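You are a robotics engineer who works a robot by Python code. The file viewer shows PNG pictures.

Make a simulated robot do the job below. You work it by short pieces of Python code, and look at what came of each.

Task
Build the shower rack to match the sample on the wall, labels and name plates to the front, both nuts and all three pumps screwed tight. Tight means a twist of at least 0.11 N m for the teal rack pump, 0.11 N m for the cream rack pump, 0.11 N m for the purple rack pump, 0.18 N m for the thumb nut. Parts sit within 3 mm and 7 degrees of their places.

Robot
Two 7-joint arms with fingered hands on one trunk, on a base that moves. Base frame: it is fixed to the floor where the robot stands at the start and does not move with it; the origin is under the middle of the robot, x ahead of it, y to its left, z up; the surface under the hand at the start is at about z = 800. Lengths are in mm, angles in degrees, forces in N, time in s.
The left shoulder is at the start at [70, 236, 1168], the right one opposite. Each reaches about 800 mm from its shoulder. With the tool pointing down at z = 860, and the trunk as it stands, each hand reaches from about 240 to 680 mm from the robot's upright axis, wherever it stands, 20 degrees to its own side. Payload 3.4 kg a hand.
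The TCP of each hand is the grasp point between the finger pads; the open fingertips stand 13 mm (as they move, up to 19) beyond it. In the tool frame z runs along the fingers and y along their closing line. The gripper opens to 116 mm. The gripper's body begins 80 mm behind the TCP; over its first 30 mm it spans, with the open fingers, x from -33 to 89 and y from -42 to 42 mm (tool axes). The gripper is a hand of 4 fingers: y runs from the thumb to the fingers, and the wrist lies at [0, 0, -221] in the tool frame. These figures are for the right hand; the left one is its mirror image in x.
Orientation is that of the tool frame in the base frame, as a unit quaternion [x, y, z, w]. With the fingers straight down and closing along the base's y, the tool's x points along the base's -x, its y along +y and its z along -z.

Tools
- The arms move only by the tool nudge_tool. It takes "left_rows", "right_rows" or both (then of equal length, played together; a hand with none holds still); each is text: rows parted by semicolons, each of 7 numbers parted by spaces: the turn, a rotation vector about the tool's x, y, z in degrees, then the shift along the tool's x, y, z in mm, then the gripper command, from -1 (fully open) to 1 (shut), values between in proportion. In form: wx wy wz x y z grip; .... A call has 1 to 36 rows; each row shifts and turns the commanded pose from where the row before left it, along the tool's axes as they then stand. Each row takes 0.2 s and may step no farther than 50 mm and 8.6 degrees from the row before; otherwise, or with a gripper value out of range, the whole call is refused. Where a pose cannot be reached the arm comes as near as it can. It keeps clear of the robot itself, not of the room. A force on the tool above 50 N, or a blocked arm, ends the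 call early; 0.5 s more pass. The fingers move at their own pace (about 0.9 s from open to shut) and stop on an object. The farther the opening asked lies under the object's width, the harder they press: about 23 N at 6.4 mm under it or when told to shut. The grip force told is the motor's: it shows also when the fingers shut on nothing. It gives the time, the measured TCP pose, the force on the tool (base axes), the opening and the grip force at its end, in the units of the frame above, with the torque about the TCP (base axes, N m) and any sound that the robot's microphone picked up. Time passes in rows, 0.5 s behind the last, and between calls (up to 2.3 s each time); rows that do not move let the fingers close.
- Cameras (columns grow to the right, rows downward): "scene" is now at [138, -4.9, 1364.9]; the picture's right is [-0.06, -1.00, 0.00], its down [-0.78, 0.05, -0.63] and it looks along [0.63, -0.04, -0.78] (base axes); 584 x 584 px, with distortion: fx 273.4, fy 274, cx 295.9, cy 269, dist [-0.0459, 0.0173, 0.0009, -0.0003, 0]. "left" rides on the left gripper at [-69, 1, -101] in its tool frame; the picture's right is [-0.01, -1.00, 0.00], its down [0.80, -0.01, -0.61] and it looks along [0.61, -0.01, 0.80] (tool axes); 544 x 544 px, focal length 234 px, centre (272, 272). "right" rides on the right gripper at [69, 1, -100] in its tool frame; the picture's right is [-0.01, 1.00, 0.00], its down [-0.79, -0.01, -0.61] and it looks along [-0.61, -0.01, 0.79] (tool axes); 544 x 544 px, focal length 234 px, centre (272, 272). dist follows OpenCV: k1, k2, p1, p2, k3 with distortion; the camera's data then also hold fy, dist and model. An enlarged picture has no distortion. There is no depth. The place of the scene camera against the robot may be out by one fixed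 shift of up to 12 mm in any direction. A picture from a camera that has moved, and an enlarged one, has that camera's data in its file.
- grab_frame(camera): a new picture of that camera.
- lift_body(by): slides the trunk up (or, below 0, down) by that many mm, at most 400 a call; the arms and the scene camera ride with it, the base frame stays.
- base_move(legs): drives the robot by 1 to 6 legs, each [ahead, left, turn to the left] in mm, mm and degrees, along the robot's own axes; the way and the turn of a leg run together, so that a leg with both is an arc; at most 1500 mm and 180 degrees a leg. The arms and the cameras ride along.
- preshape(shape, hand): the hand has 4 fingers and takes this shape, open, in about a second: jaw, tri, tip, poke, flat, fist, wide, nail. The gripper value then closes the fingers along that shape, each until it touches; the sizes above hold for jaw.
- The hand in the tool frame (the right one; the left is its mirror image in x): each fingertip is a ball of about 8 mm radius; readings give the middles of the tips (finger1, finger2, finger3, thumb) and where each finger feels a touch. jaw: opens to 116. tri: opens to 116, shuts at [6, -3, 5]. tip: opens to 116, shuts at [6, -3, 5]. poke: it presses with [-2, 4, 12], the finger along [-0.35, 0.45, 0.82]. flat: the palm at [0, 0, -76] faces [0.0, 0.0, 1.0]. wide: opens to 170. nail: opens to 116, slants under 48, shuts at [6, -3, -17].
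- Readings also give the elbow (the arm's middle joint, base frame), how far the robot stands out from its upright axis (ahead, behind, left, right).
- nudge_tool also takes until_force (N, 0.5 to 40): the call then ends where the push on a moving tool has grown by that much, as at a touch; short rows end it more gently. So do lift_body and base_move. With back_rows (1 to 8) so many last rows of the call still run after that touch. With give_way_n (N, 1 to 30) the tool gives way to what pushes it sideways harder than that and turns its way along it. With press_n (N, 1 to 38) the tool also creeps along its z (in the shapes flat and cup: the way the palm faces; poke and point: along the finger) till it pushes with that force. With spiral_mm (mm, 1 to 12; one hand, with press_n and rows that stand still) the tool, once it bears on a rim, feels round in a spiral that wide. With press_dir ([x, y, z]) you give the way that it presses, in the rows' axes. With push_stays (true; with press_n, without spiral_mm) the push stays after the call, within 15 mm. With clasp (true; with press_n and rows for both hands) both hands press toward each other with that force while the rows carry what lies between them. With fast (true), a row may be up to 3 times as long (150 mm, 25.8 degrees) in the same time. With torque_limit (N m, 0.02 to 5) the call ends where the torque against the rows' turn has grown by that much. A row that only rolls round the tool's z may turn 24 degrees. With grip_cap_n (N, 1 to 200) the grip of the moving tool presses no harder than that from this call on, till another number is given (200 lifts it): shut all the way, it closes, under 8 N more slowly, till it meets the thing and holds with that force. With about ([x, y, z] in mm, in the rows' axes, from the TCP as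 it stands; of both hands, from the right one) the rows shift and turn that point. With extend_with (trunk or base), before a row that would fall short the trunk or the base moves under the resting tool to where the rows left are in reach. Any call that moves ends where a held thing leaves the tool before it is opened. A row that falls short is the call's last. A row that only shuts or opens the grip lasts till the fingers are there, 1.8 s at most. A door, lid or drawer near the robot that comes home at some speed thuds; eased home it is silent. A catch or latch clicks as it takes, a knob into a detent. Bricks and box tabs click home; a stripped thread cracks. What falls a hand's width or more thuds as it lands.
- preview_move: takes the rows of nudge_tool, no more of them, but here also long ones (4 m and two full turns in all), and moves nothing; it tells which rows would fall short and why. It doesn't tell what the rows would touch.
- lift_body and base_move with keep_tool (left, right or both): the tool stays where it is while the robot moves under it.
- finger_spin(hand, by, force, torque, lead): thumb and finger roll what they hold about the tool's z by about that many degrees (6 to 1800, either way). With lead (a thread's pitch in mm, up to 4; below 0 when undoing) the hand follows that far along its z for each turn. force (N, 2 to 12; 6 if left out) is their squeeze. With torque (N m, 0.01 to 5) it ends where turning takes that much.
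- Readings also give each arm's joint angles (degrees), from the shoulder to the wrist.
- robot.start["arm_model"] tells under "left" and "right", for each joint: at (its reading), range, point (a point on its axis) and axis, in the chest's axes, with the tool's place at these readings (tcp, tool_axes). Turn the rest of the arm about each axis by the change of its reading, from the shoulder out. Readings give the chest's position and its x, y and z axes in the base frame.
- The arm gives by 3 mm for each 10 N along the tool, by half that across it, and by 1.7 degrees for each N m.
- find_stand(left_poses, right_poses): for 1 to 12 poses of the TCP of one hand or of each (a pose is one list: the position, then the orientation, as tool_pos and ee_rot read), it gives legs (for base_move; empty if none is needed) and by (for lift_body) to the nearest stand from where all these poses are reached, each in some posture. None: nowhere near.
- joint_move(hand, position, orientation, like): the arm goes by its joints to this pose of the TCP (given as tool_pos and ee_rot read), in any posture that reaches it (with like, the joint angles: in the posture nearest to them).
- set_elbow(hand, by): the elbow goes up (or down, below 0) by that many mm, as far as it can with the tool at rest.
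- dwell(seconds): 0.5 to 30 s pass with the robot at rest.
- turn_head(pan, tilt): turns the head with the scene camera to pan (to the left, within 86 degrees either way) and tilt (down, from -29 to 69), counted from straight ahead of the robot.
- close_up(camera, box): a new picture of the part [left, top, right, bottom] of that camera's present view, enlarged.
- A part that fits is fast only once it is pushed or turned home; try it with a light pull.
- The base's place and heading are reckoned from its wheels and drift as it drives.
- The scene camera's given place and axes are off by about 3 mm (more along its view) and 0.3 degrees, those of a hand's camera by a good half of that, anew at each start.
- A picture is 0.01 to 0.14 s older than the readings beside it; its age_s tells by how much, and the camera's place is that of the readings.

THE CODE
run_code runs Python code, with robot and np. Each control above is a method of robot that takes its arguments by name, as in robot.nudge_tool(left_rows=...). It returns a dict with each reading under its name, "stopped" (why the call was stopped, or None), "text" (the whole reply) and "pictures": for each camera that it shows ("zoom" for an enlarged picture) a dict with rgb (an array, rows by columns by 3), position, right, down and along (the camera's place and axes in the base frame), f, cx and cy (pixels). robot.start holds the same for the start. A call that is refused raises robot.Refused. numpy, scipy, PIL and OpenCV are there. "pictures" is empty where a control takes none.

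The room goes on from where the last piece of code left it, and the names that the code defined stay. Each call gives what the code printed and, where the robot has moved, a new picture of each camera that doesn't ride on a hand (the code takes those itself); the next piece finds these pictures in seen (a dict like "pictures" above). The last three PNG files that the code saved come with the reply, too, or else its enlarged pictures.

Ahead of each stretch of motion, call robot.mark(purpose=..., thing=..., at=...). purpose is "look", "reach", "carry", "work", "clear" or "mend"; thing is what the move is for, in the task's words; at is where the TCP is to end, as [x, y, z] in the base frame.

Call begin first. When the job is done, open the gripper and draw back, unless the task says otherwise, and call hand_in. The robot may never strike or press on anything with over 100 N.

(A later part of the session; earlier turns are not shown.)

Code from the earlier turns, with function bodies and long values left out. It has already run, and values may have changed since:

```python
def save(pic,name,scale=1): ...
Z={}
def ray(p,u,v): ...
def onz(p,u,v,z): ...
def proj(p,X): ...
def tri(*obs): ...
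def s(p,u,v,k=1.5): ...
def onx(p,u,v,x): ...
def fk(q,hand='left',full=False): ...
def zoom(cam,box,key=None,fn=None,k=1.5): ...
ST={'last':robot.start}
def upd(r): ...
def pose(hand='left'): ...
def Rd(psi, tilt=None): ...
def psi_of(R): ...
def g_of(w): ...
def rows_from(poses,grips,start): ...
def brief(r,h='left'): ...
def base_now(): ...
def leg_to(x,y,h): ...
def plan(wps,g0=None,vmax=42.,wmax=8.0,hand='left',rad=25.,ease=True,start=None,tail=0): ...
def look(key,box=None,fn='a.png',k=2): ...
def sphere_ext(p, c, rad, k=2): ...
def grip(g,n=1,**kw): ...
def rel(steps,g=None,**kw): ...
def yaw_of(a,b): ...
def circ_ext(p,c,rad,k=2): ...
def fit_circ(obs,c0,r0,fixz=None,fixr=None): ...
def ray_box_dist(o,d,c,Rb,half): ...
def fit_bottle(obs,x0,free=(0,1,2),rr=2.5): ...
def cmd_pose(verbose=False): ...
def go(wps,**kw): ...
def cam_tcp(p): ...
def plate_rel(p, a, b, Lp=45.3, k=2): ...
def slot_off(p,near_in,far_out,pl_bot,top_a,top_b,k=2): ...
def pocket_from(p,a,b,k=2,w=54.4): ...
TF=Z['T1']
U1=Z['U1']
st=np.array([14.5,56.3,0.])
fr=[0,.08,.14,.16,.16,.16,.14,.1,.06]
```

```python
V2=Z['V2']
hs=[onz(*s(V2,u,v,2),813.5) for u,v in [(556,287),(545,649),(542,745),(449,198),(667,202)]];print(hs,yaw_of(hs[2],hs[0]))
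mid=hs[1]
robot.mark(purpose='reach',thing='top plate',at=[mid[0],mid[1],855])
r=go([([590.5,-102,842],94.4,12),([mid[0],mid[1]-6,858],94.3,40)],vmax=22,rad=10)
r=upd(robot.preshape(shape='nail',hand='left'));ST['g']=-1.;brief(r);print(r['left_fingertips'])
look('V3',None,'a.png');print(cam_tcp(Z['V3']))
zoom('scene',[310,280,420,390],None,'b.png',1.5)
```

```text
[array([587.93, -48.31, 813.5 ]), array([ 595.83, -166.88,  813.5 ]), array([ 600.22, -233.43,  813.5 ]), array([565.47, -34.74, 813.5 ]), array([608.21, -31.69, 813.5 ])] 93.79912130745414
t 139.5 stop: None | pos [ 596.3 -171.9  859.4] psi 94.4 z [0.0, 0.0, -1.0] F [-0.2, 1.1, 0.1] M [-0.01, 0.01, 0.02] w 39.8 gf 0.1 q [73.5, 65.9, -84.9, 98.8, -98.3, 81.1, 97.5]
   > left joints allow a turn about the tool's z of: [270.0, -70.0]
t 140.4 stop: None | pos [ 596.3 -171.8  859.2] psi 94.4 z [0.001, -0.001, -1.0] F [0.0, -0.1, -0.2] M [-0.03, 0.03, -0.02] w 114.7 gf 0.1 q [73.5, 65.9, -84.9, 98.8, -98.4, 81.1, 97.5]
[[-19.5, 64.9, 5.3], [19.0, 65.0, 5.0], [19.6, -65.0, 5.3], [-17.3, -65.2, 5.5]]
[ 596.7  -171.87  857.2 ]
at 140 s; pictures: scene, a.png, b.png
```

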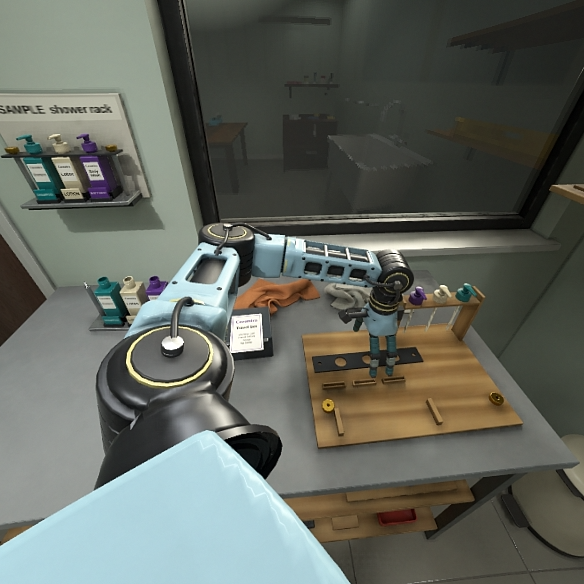

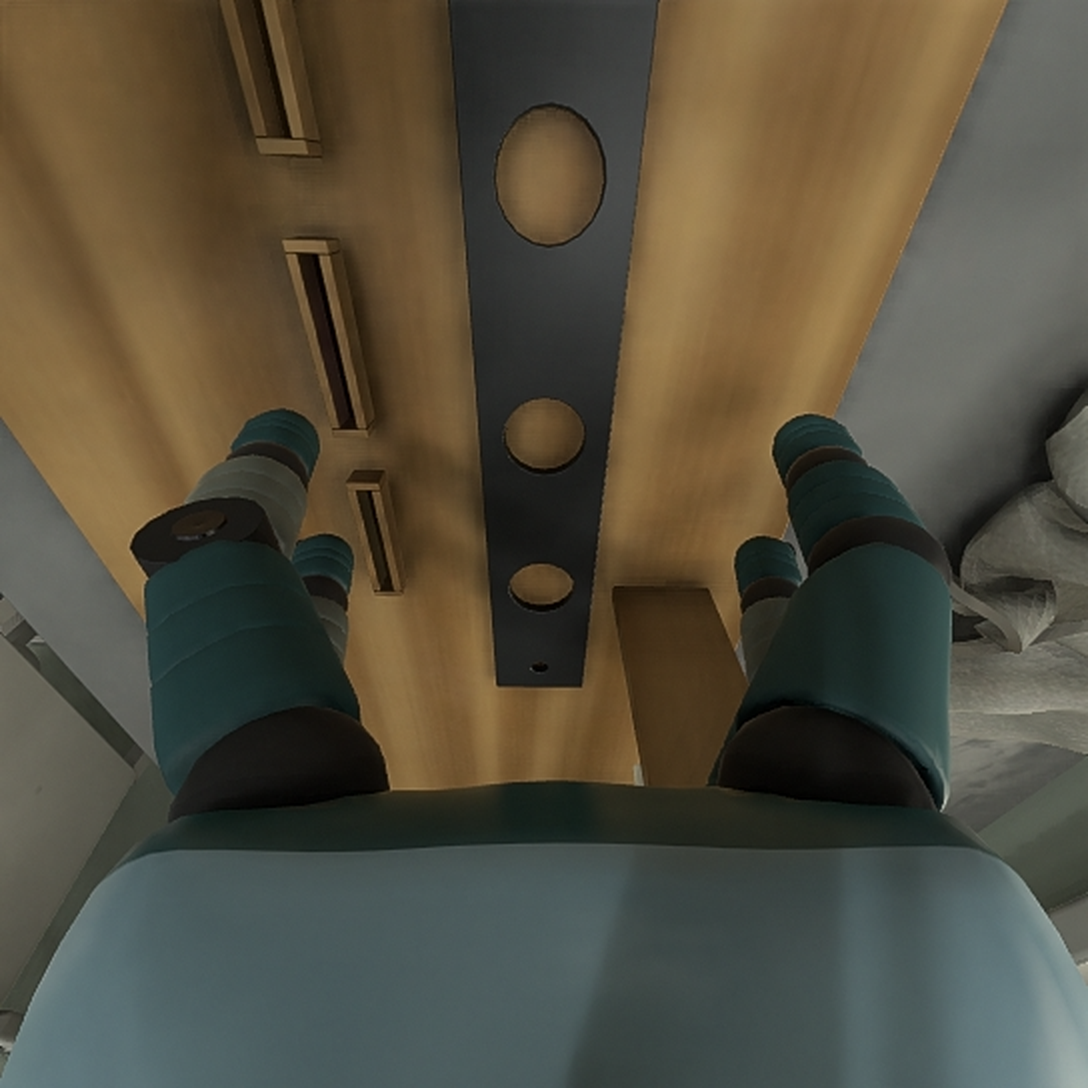

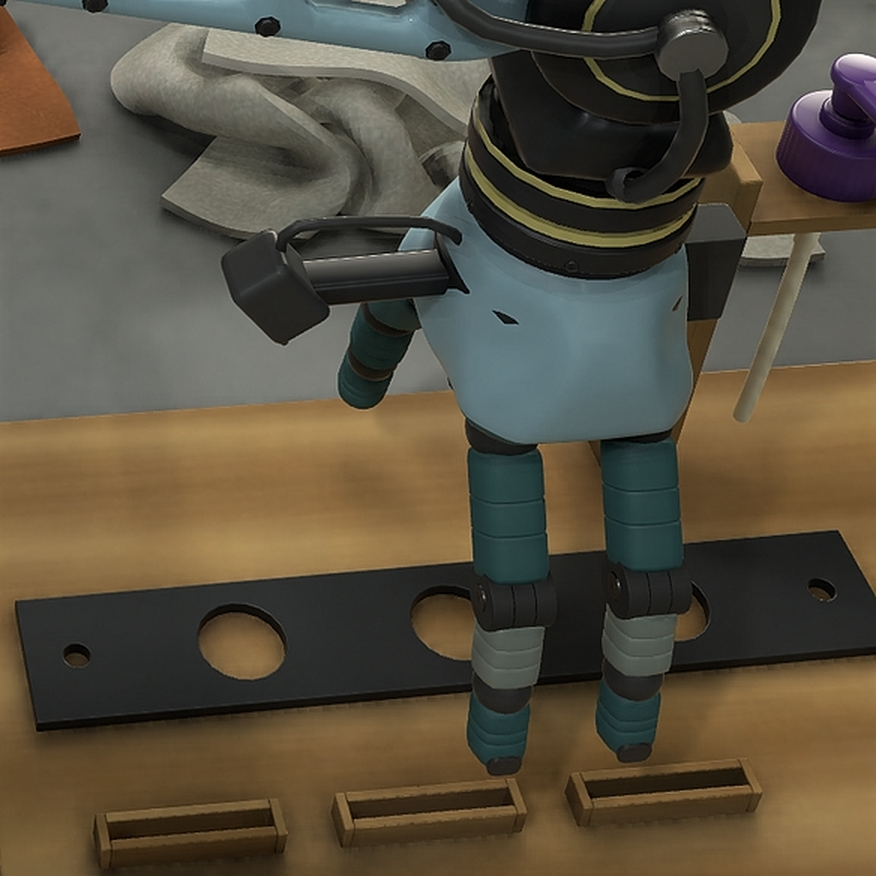

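```python
V3=Z['V3']
h1=fit_circ([(V3,(495,607,103,247),2)],[592,-100,813.5],13.7,fixr=13.7);h2=fit_circ([(V3,(503,585,398,474),2)],[596,-168,813.5],13.7,fixz=813.5);print(h1,h2)
r=rel([(0,0,-3),(0,0,-3),(0,0,-2),(0,0,0)],g=[g_of(85),g_of(65),g_of(53),g_of(53)])
print(r['left_fingertips'])
look('V4',None,'a.png');print(cam_tcp(Z['V4']))
zoom('scene',[330,300,420,390],None,'b.png',1.5)
```

```text
(array([ 591.88, -101.26,  813.24]), 13.7, array([-0.12,  0.12,  0.09, -0.1 ])) (array([ 596. , -168.3,  813.5]), 13.47, array([ 0.06, -0.06, -0.06,  0.06]))
t 141.8 stop: None | pos [ 596.1 -172.5  851.4] psi 94.4 z [0.0, 0.0, -1.0] F [-0.5, 0.2, 0.1] M [-0.02, 0.0, 0.01] w 55.5 gf 14.2 q [72.8, 65.4, -85.2, 97.9, -98.8, 80.2, 97.3]
   > left joints allow a turn about the tool's z of: [270.0, -70.0]
[[-19.1, 31.5, -8.9], [18.9, 32.4, -7.1], [18.9, -31.9, -8.2], [-18.7, -33.6, -9.0]]
[ 597.05 -171.83  850.6 ]
at 142 s; pictures: scene, a.png, b.png
```

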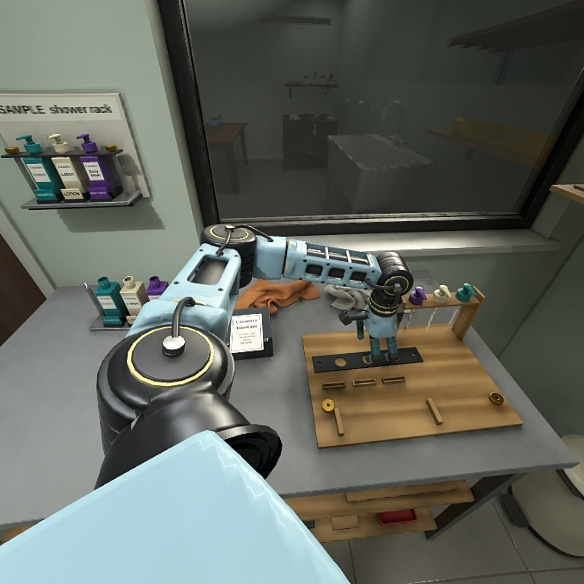

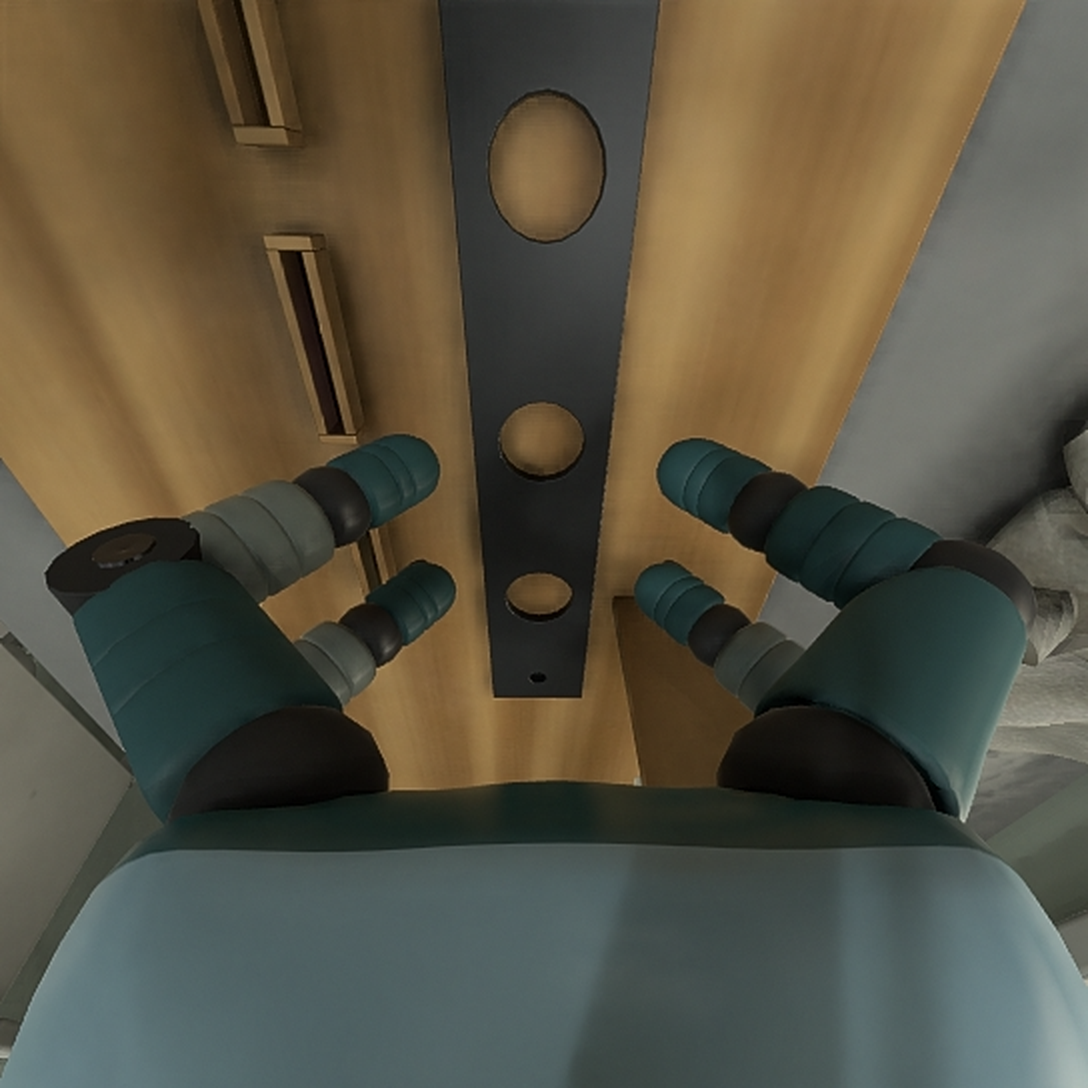

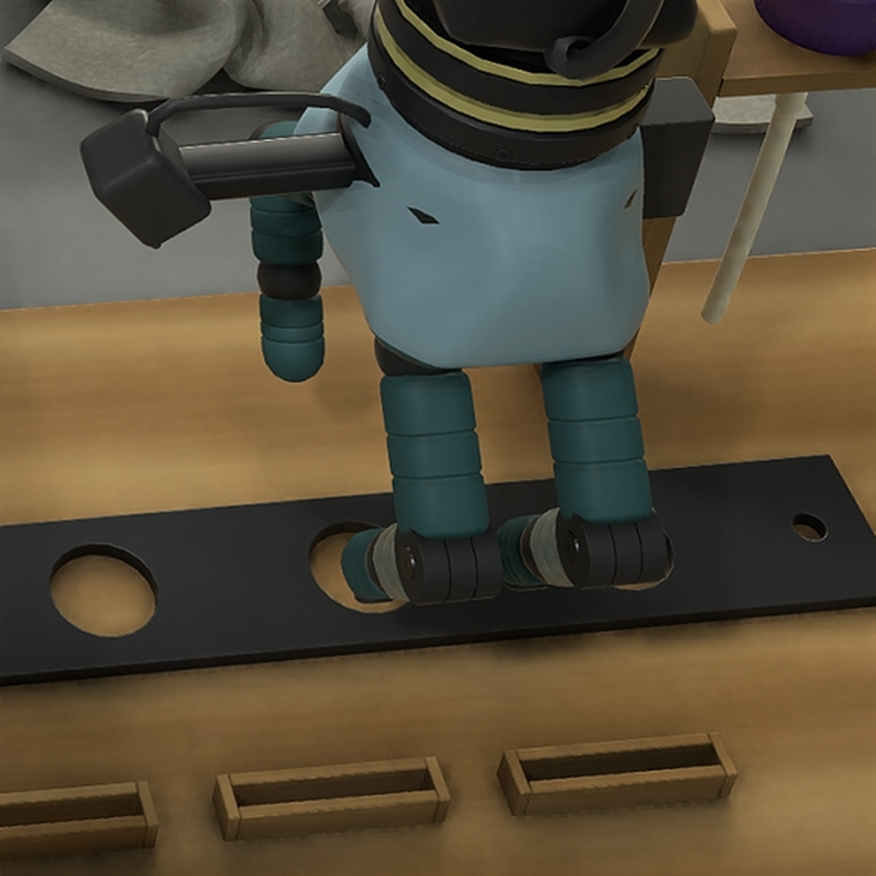

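```python
robot.mark(purpose='reach',thing='top plate',at=[596,-168.3,812])
r=go([([595.9,-168.3,845],93.9,54),([595.9,-168.3,824],93.9,54)],vmax=10,rad=4,tail=1)
print(r['left_fingertips'])
look('V5',[130,130,430,430],'a.png');print(cam_tcp(Z['V5']))
zoom('scene',[350,330,410,390],None,'b.png',1.5)
```

```text
t 143.2 stop: None | pos [ 596.6 -168.7  824.1] psi 93.9 z [-0.001, 0.001, -1.0] F [0.8, -0.4, -0.2] M [0.0, 0.0, 0.03] w 53.8 gf 0.0 q [70.0, 64.8, -86.3, 96.7, -100.3, 76.8, 96.6]
   > left joints allow a turn about the tool's z of: [270.0, -70.0]
[[-19.2, 32.6, -10.7], [19.2, 33.3, -9.9], [19.2, -32.7, -10.2], [-18.6, -32.7, -9.8]]
[ 596.82 -168.74  823.  ]
at 143 s; pictures: scene, a.png, b.png
```

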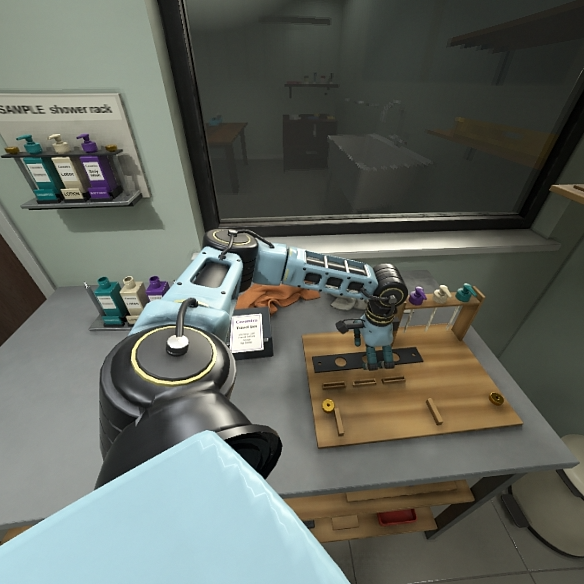

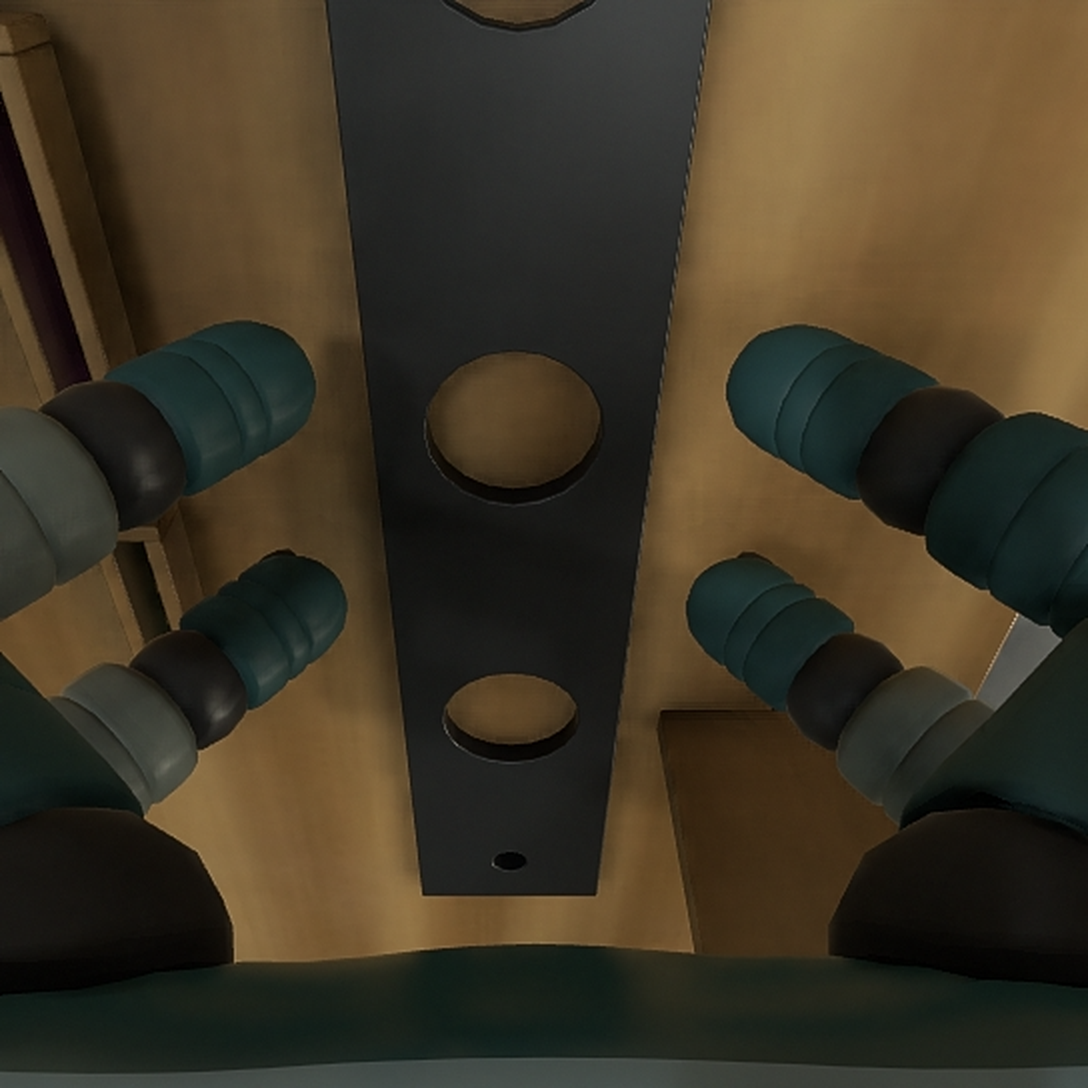

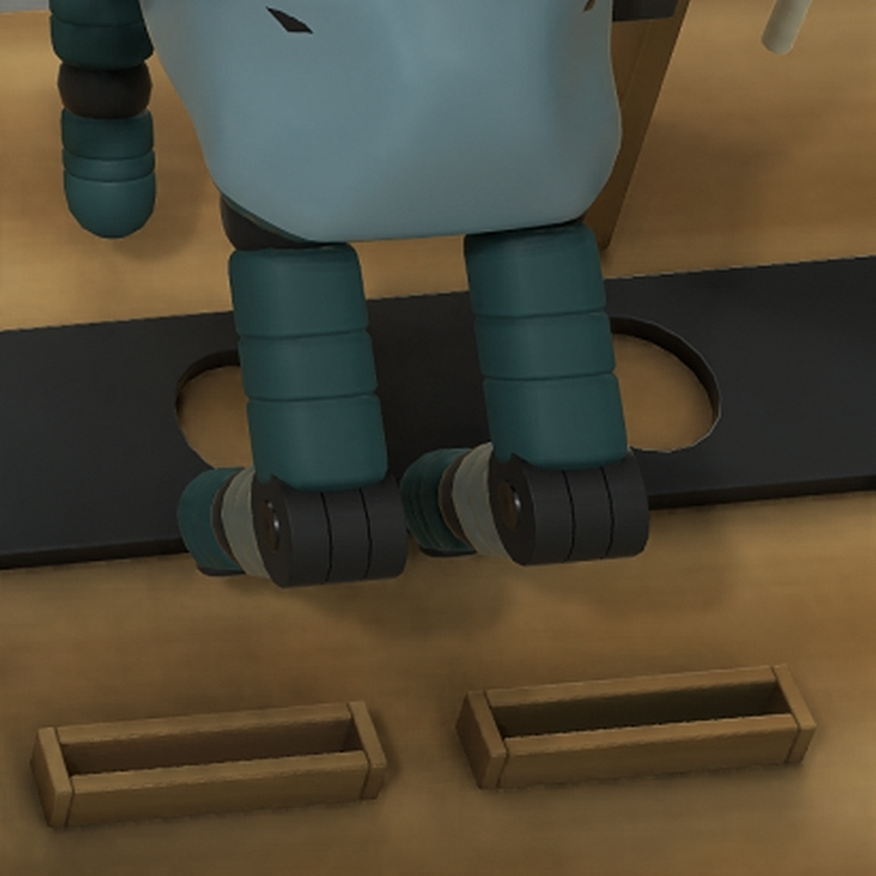

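```python
r=rel([(-0.6,0,-4),(0,0,-4),(0,0,-4),(0,0,-3),(0,0,-3),(0,0,-2),(0,0,-2),(0,0,-2),(0,0,-2)],g=g_of(48.5),until_force=3)
print(r['left_fingertips'])
look('V6',[130,130,430,430],'a.png');print(cam_tcp(Z['V6']))
zoom('scene',[350,330,410,390],None,'b.png',1.5)
```

```text
t 145.3 stop: stopped in row 8 (left hand): the force on the tool changed by as much as was asked; the commanded pose now lies on the row's line, as far along as the tool got | pos [ 594.8 -168.2  805.1] psi 93.9 z [-0.001, 0.001, -1.0] F [0.2, 0.4, 0.2] M [-0.02, -0.03, 0.04] w 48.1 gf 0.2 q [68.1, 63.7, -86.9, 95.3, -101.5, 74.4, 96.7]
   > left joints allow a turn about the tool's z of: [270.0, -70.0]
   > stopped in row 8 (left hand): the force on the tool changed by as much as was asked; the commanded pose now lies on the row's line, as far along as the tool got
[[-19.4, 29.1, -12.6], [19.3, 28.6, -13.9], [19.0, -29.1, -13.3], [-19.4, -28.9, -11.8]]
[ 596.32 -168.34  805.  ]
at 145 s; pictures: scene, a.png, b.png
```

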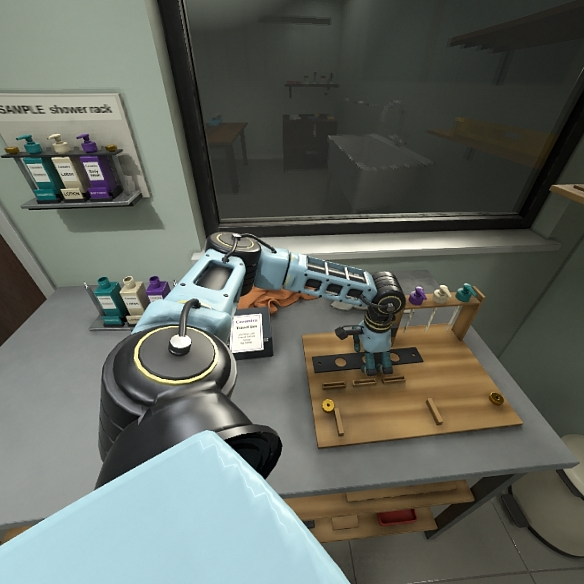

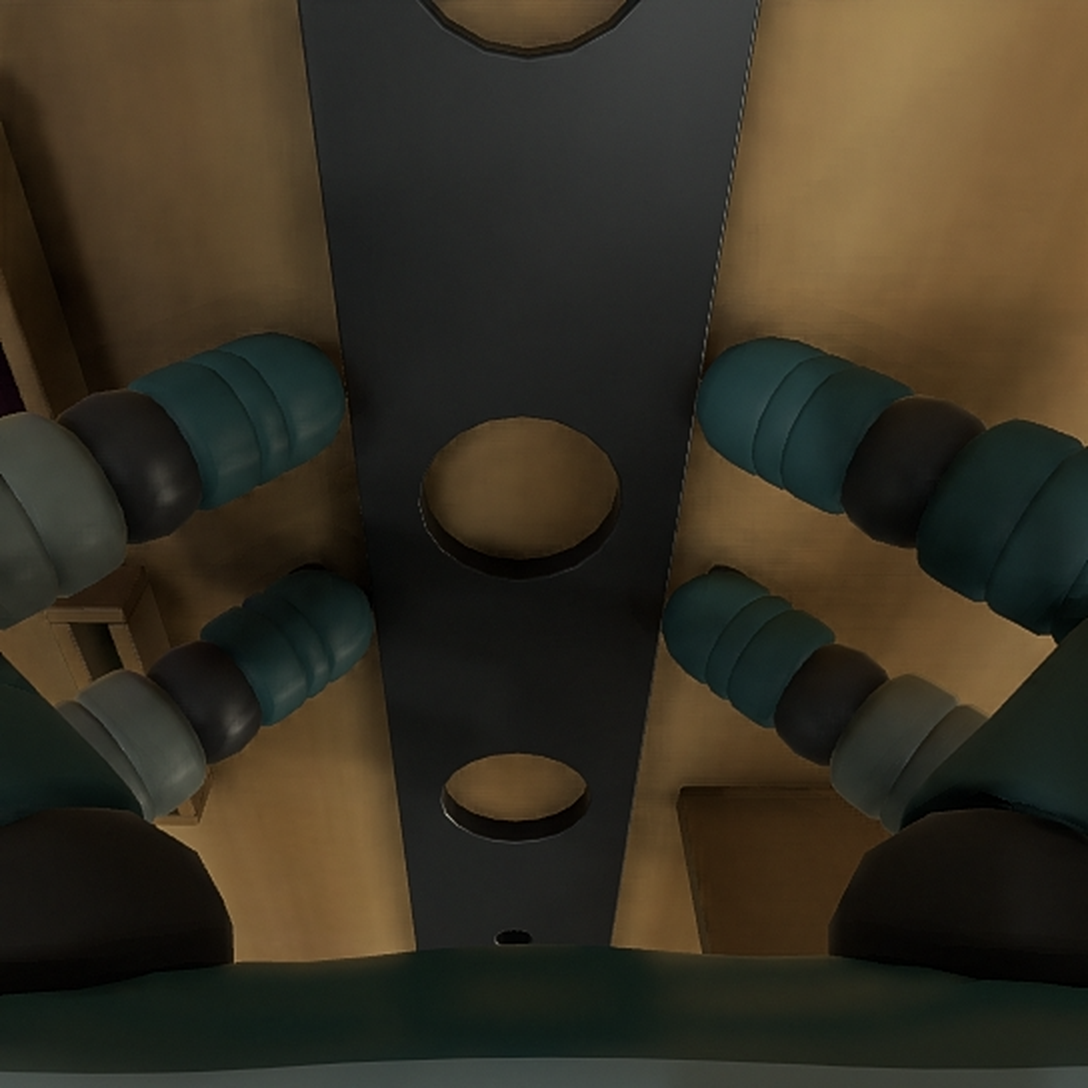

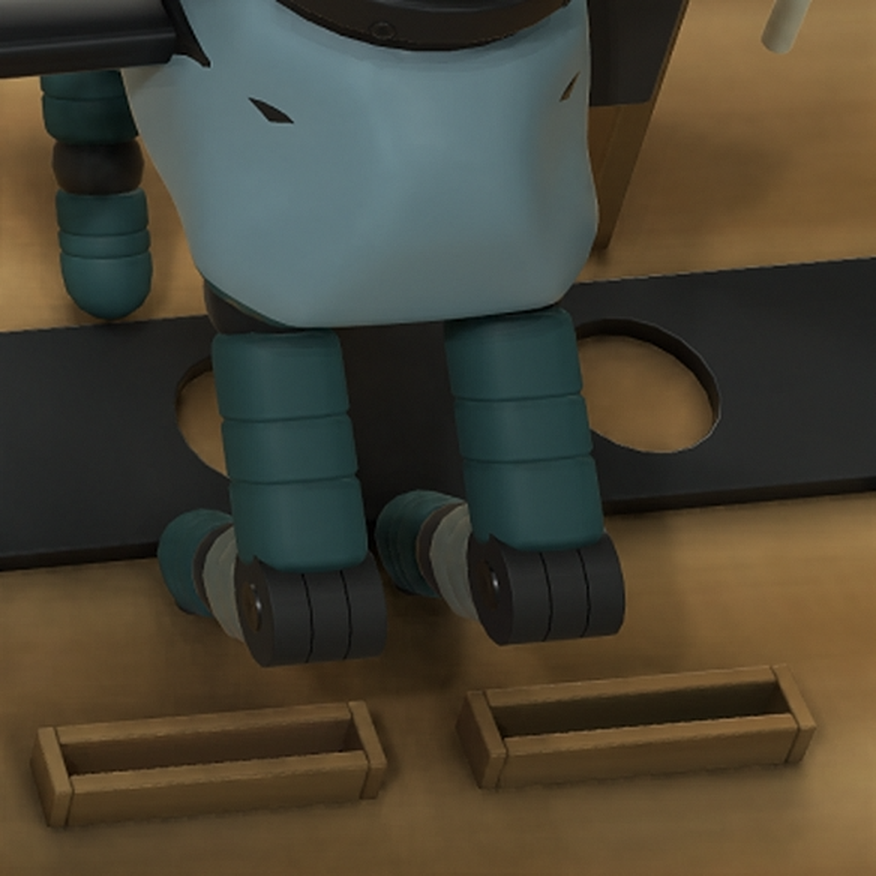

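```python
g0=ST['g']
r=upd(robot.nudge_tool(left_rows='0 0 0 0 0 0 %.3f; 0 0 0 0 0 0 %.3f; 0 0 0 0 0 0 1; 0 0 0 0 0 0 1'%(g0,g0),press_n=4,grip_cap_n=9));ST['g']=1.;brief(r);print(r['left_fingertips'])
look('V7',[130,130,430,430],'a.png')
robot.mark(purpose='carry',thing='top plate',at=[764,446,913])
r=rel([(0,0,4),(0,0,8),(0,0,8)]);print(r['left_fingertips'])
look('V8',[130,130,430,430],'b.png');print(cam_tcp(Z['V8']))
zoom('scene',[305,300,435,400],None,'c.png',1.5)
```

```text
t 147.3 stop: None | pos [ 593.9 -170.   805. ] psi 94.0 z [0.0, 0.0, -1.0] F [0.4, 0.9, 3.8] M [-0.03, 0.03, 0.02] w 30.7 gf 8.8 q [67.9, 63.6, -86.9, 95.1, -101.5, 74.2, 96.6]
   > left_mean force: [0.03, 0.2, 3.03]
   > left_touch: [[-18.6, 22.2, -8.7], [18.0, 21.8, -9.0], [18.9, -22.3, -8.1], [-18.5, -22.1, -8.7]]
   > right_mean force: [0.07, -0.28, 0.01]
   > left joints allow a turn about the tool's z of: [270.0, -70.0]
[[-19.5, 22.7, -16.5], [20.0, 23.6, -17.2], [18.6, -23.9, -16.4], [-19.4, -24.0, -16.7]]
t 148.4 stop: None | pos [ 595.2 -168.6  821.8] psi 93.9 z [-0.001, 0.001, -1.0] F [0.4, 0.3, -0.7] M [0.02, 0.03, 0.02] w 30.1 gf 8.9 q [69.4, 64.8, -85.8, 96.9, -100.7, 76.7, 96.8]
   > left_touch: [[-18.0, 21.2, -7.8], [18.2, 21.9, -8.4], [19.0, -21.8, -8.8], [-18.5, -22.5, -9.5]]
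   > left joints allow a turn about the tool's z of: [270.0, -70.0]
[[-19.5, 22.7, -16.5], [20.0, 23.6, -17.2], [18.6, -23.9, -16.4], [-19.2, -22.5, -16.8]]
[ 594.72 -169.34  821.8 ]
at 148 s; pictures: scene, a.png, b.png, c.png
```

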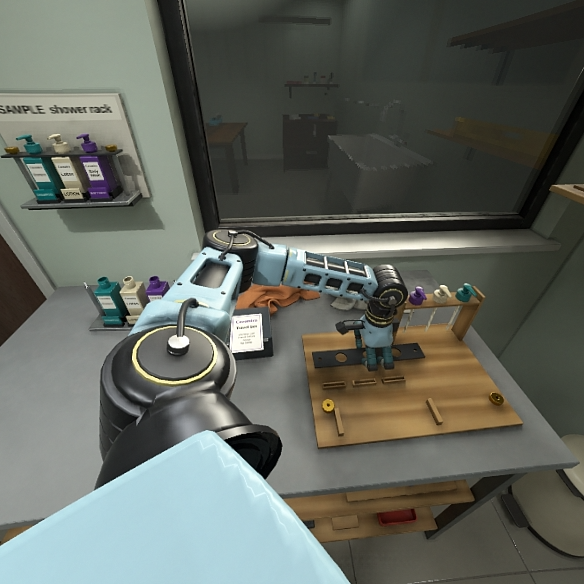

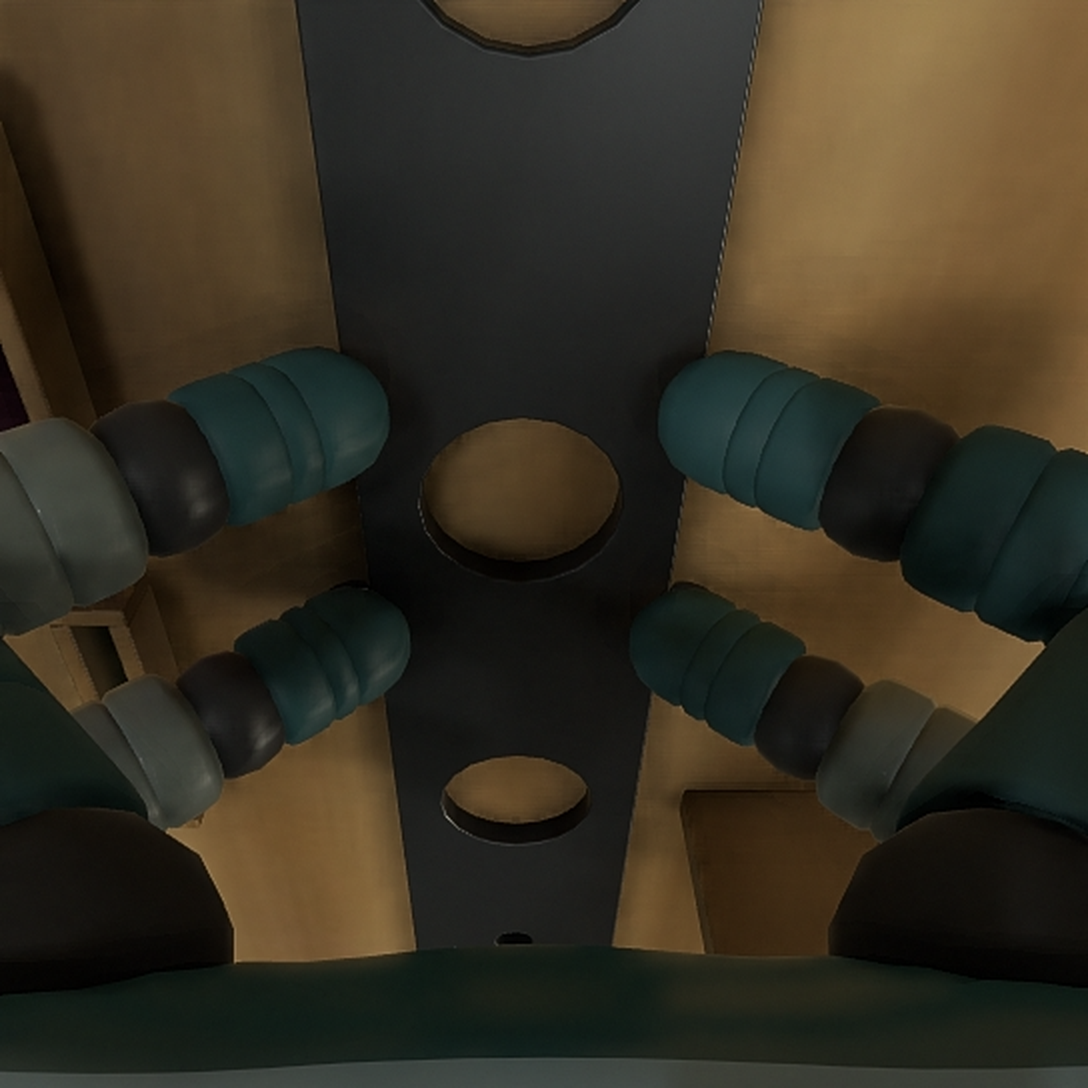

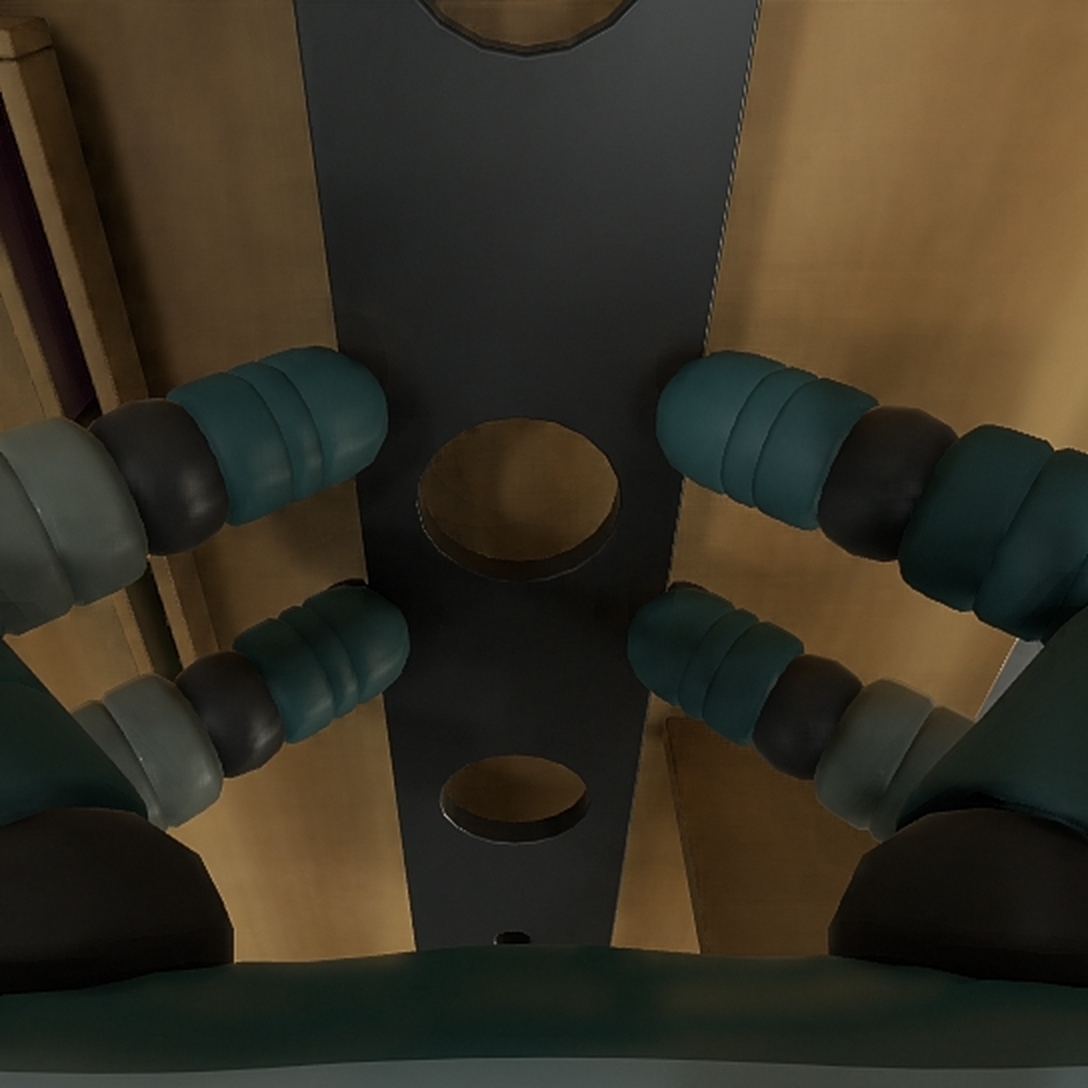

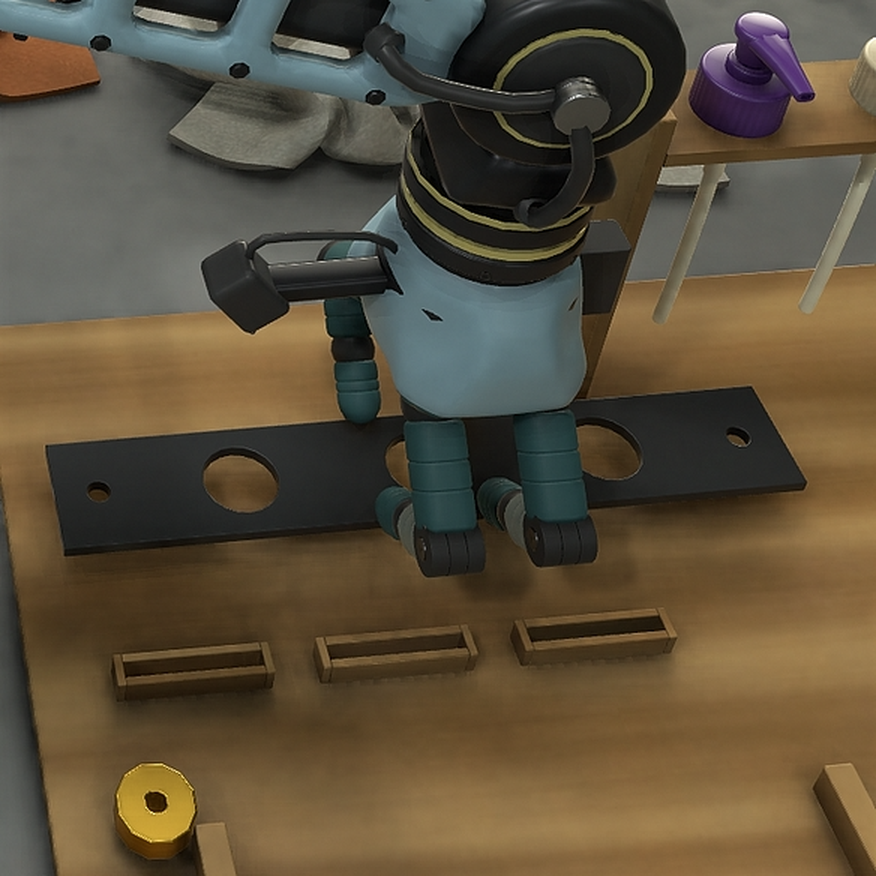

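```python
def edge_v(p,u0,u1,v0,v1):
    g=p['rgb'][v0:v1,u0:u1].astype(float);g=(g[...,0]-g[...,2]).mean(1);d=np.abs(np.diff(g));i=d.argmax();lo,hi=max(i-2,0),i+3
    return round(v0+float((d[lo:hi]*np.arange(len(d))[lo:hi]).sum()/d[lo:hi].sum()),2)
def marks(p): return edge_v(p,254,266,200,218),edge_v(p,252,262,370,386),edge_v(p,258,268,15,35)
print(marks(Z['V7']),marks(Z['V8']))
r=go([([593,-160,850],93.9,None),([585,-120,880],93.5,None),([585,-60,915],93,None)],vmax=22,rad=20)
look('V9',[130,130,430,430],'b.png');print(marks(Z['V9']),r['left_fingertips'])
```

```text
(208.32, 377.09, 21.97) (208.1, 376.81, 22.01)
t 150.8 stop: None | pos [585.  -61.3 913.3] psi 92.8 z [-0.003, -0.0, -1.0] F [-0.3, -0.6, -1.3] M [-0.01, -0.01, 0.03] w 30.1 gf 9.0 q [73.3, 91.0, -79.6, 121.6, -92.9, 84.4, 93.5]
   > left_touch: [[-18.8, 22.0, -7.4], [18.3, 21.5, -8.0], [20.1, -21.8, -7.5], [-17.5, -21.5, -7.3]]
   > left joints allow a turn about the tool's z of: [260.0, -70.0]
(207.96, 376.36, 21.81) [[-19.5, 22.7, -16.5], [20.0, 23.6, -17.2], [18.6, -23.9, -16.4], [-19.2, -22.5, -16.8]]
at 151 s; pictures: scene, b.png
```

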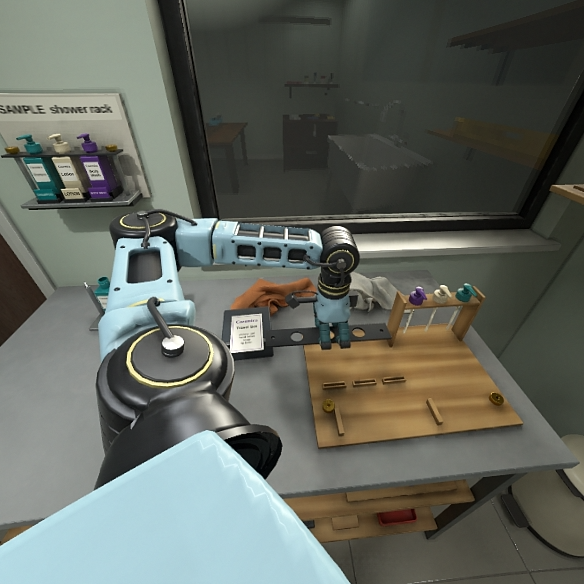

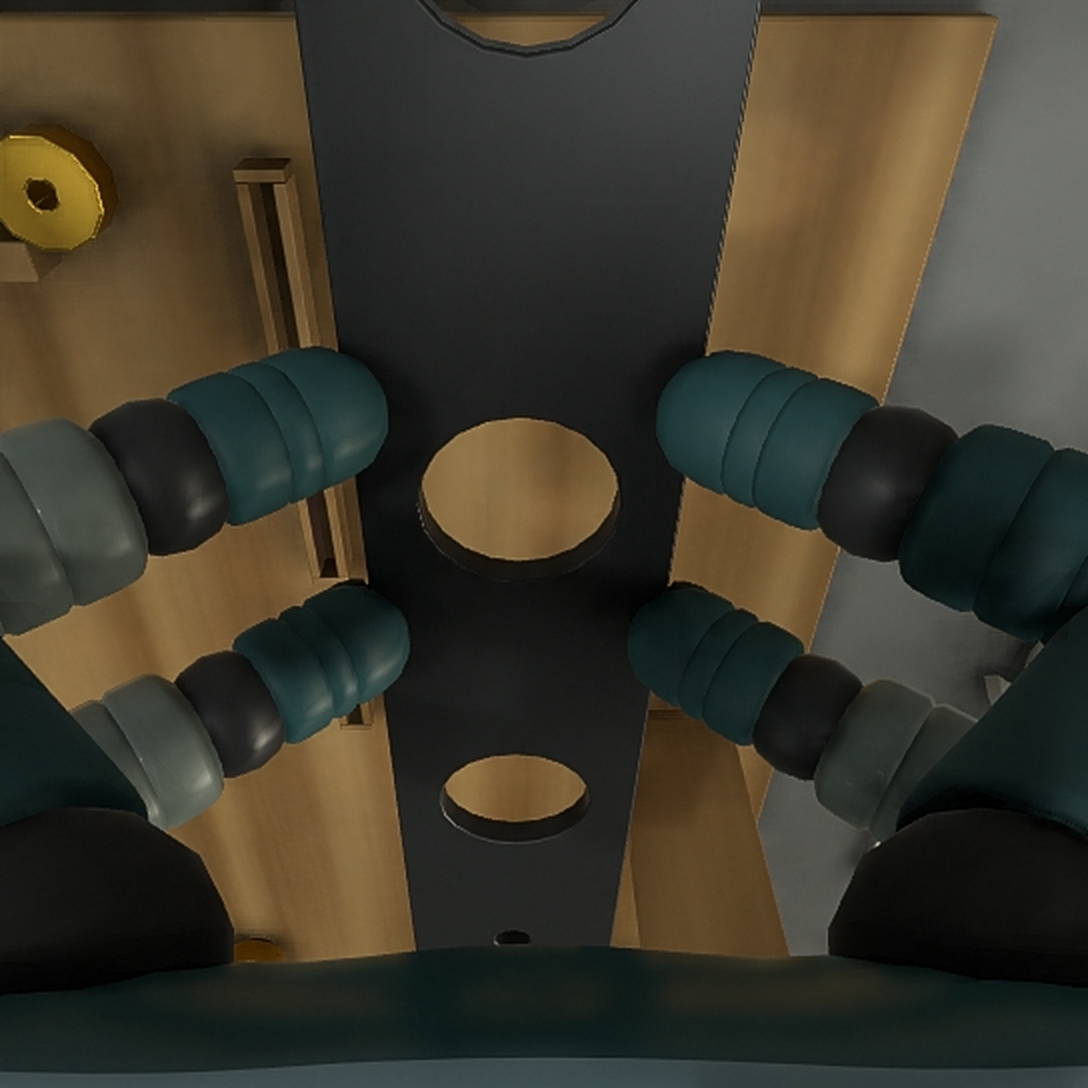

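```python
wp=[([600,60,965],92,None),([690,350,975],90,None),([764.2,445.5,968],89.8,None),([764.2,445.5,947],89.8,None)]
Pc,Rc=cmd_pose()
rows,_=plan(wp,vmax=34,rad=30,start=(Pc,Rc));t=robot.preview_move(left_rows=rows)['text'];print(t)
assert t.startswith('every')
r=go(wp,vmax=34,rad=30,start=(Pc,Rc),tail=1)
look('W1',[130,130,430,430],None);print(marks(Z['W1']),cam_tcp(Z['W1']))
look('W1f',None,'a.png');look('W1n',[180,0,380,200],'b.png');look('W1r',[200,220,350,400],'c.png')
```

```text
every row is in reach
left fingertips at the last pose, as now bent (base frame): [[741.0, 465.0, 964.0], [741.0, 427.0, 964.0], [788.0, 426.0, 964.0], [787.0, 464.0, 964.0]]
t 155.0 stop: None | pos [761.9 447.9 946.1] psi 89.7 z [-0.001, -0.001, -1.0] F [0.0, 0.6, 0.2] M [0.02, 0.04, 0.0] w 30.3 gf 8.8 q [82.3, 119.1, -91.0, 45.2, -81.7, 87.2, -14.6]
   > left_touch: [[-19.2, 21.9, -7.6], [17.9, 21.4, -7.6], [18.4, -21.2, -7.1], [-19.5, -22.2, -9.2]]
   > left joints allow a turn about the tool's z of: [150.0, -190.0]
(209.95, 378.6, 21.88) [763.07 447.75 946.3 ]
at 155 s; pictures: scene, a.png, b.png, c.png
```

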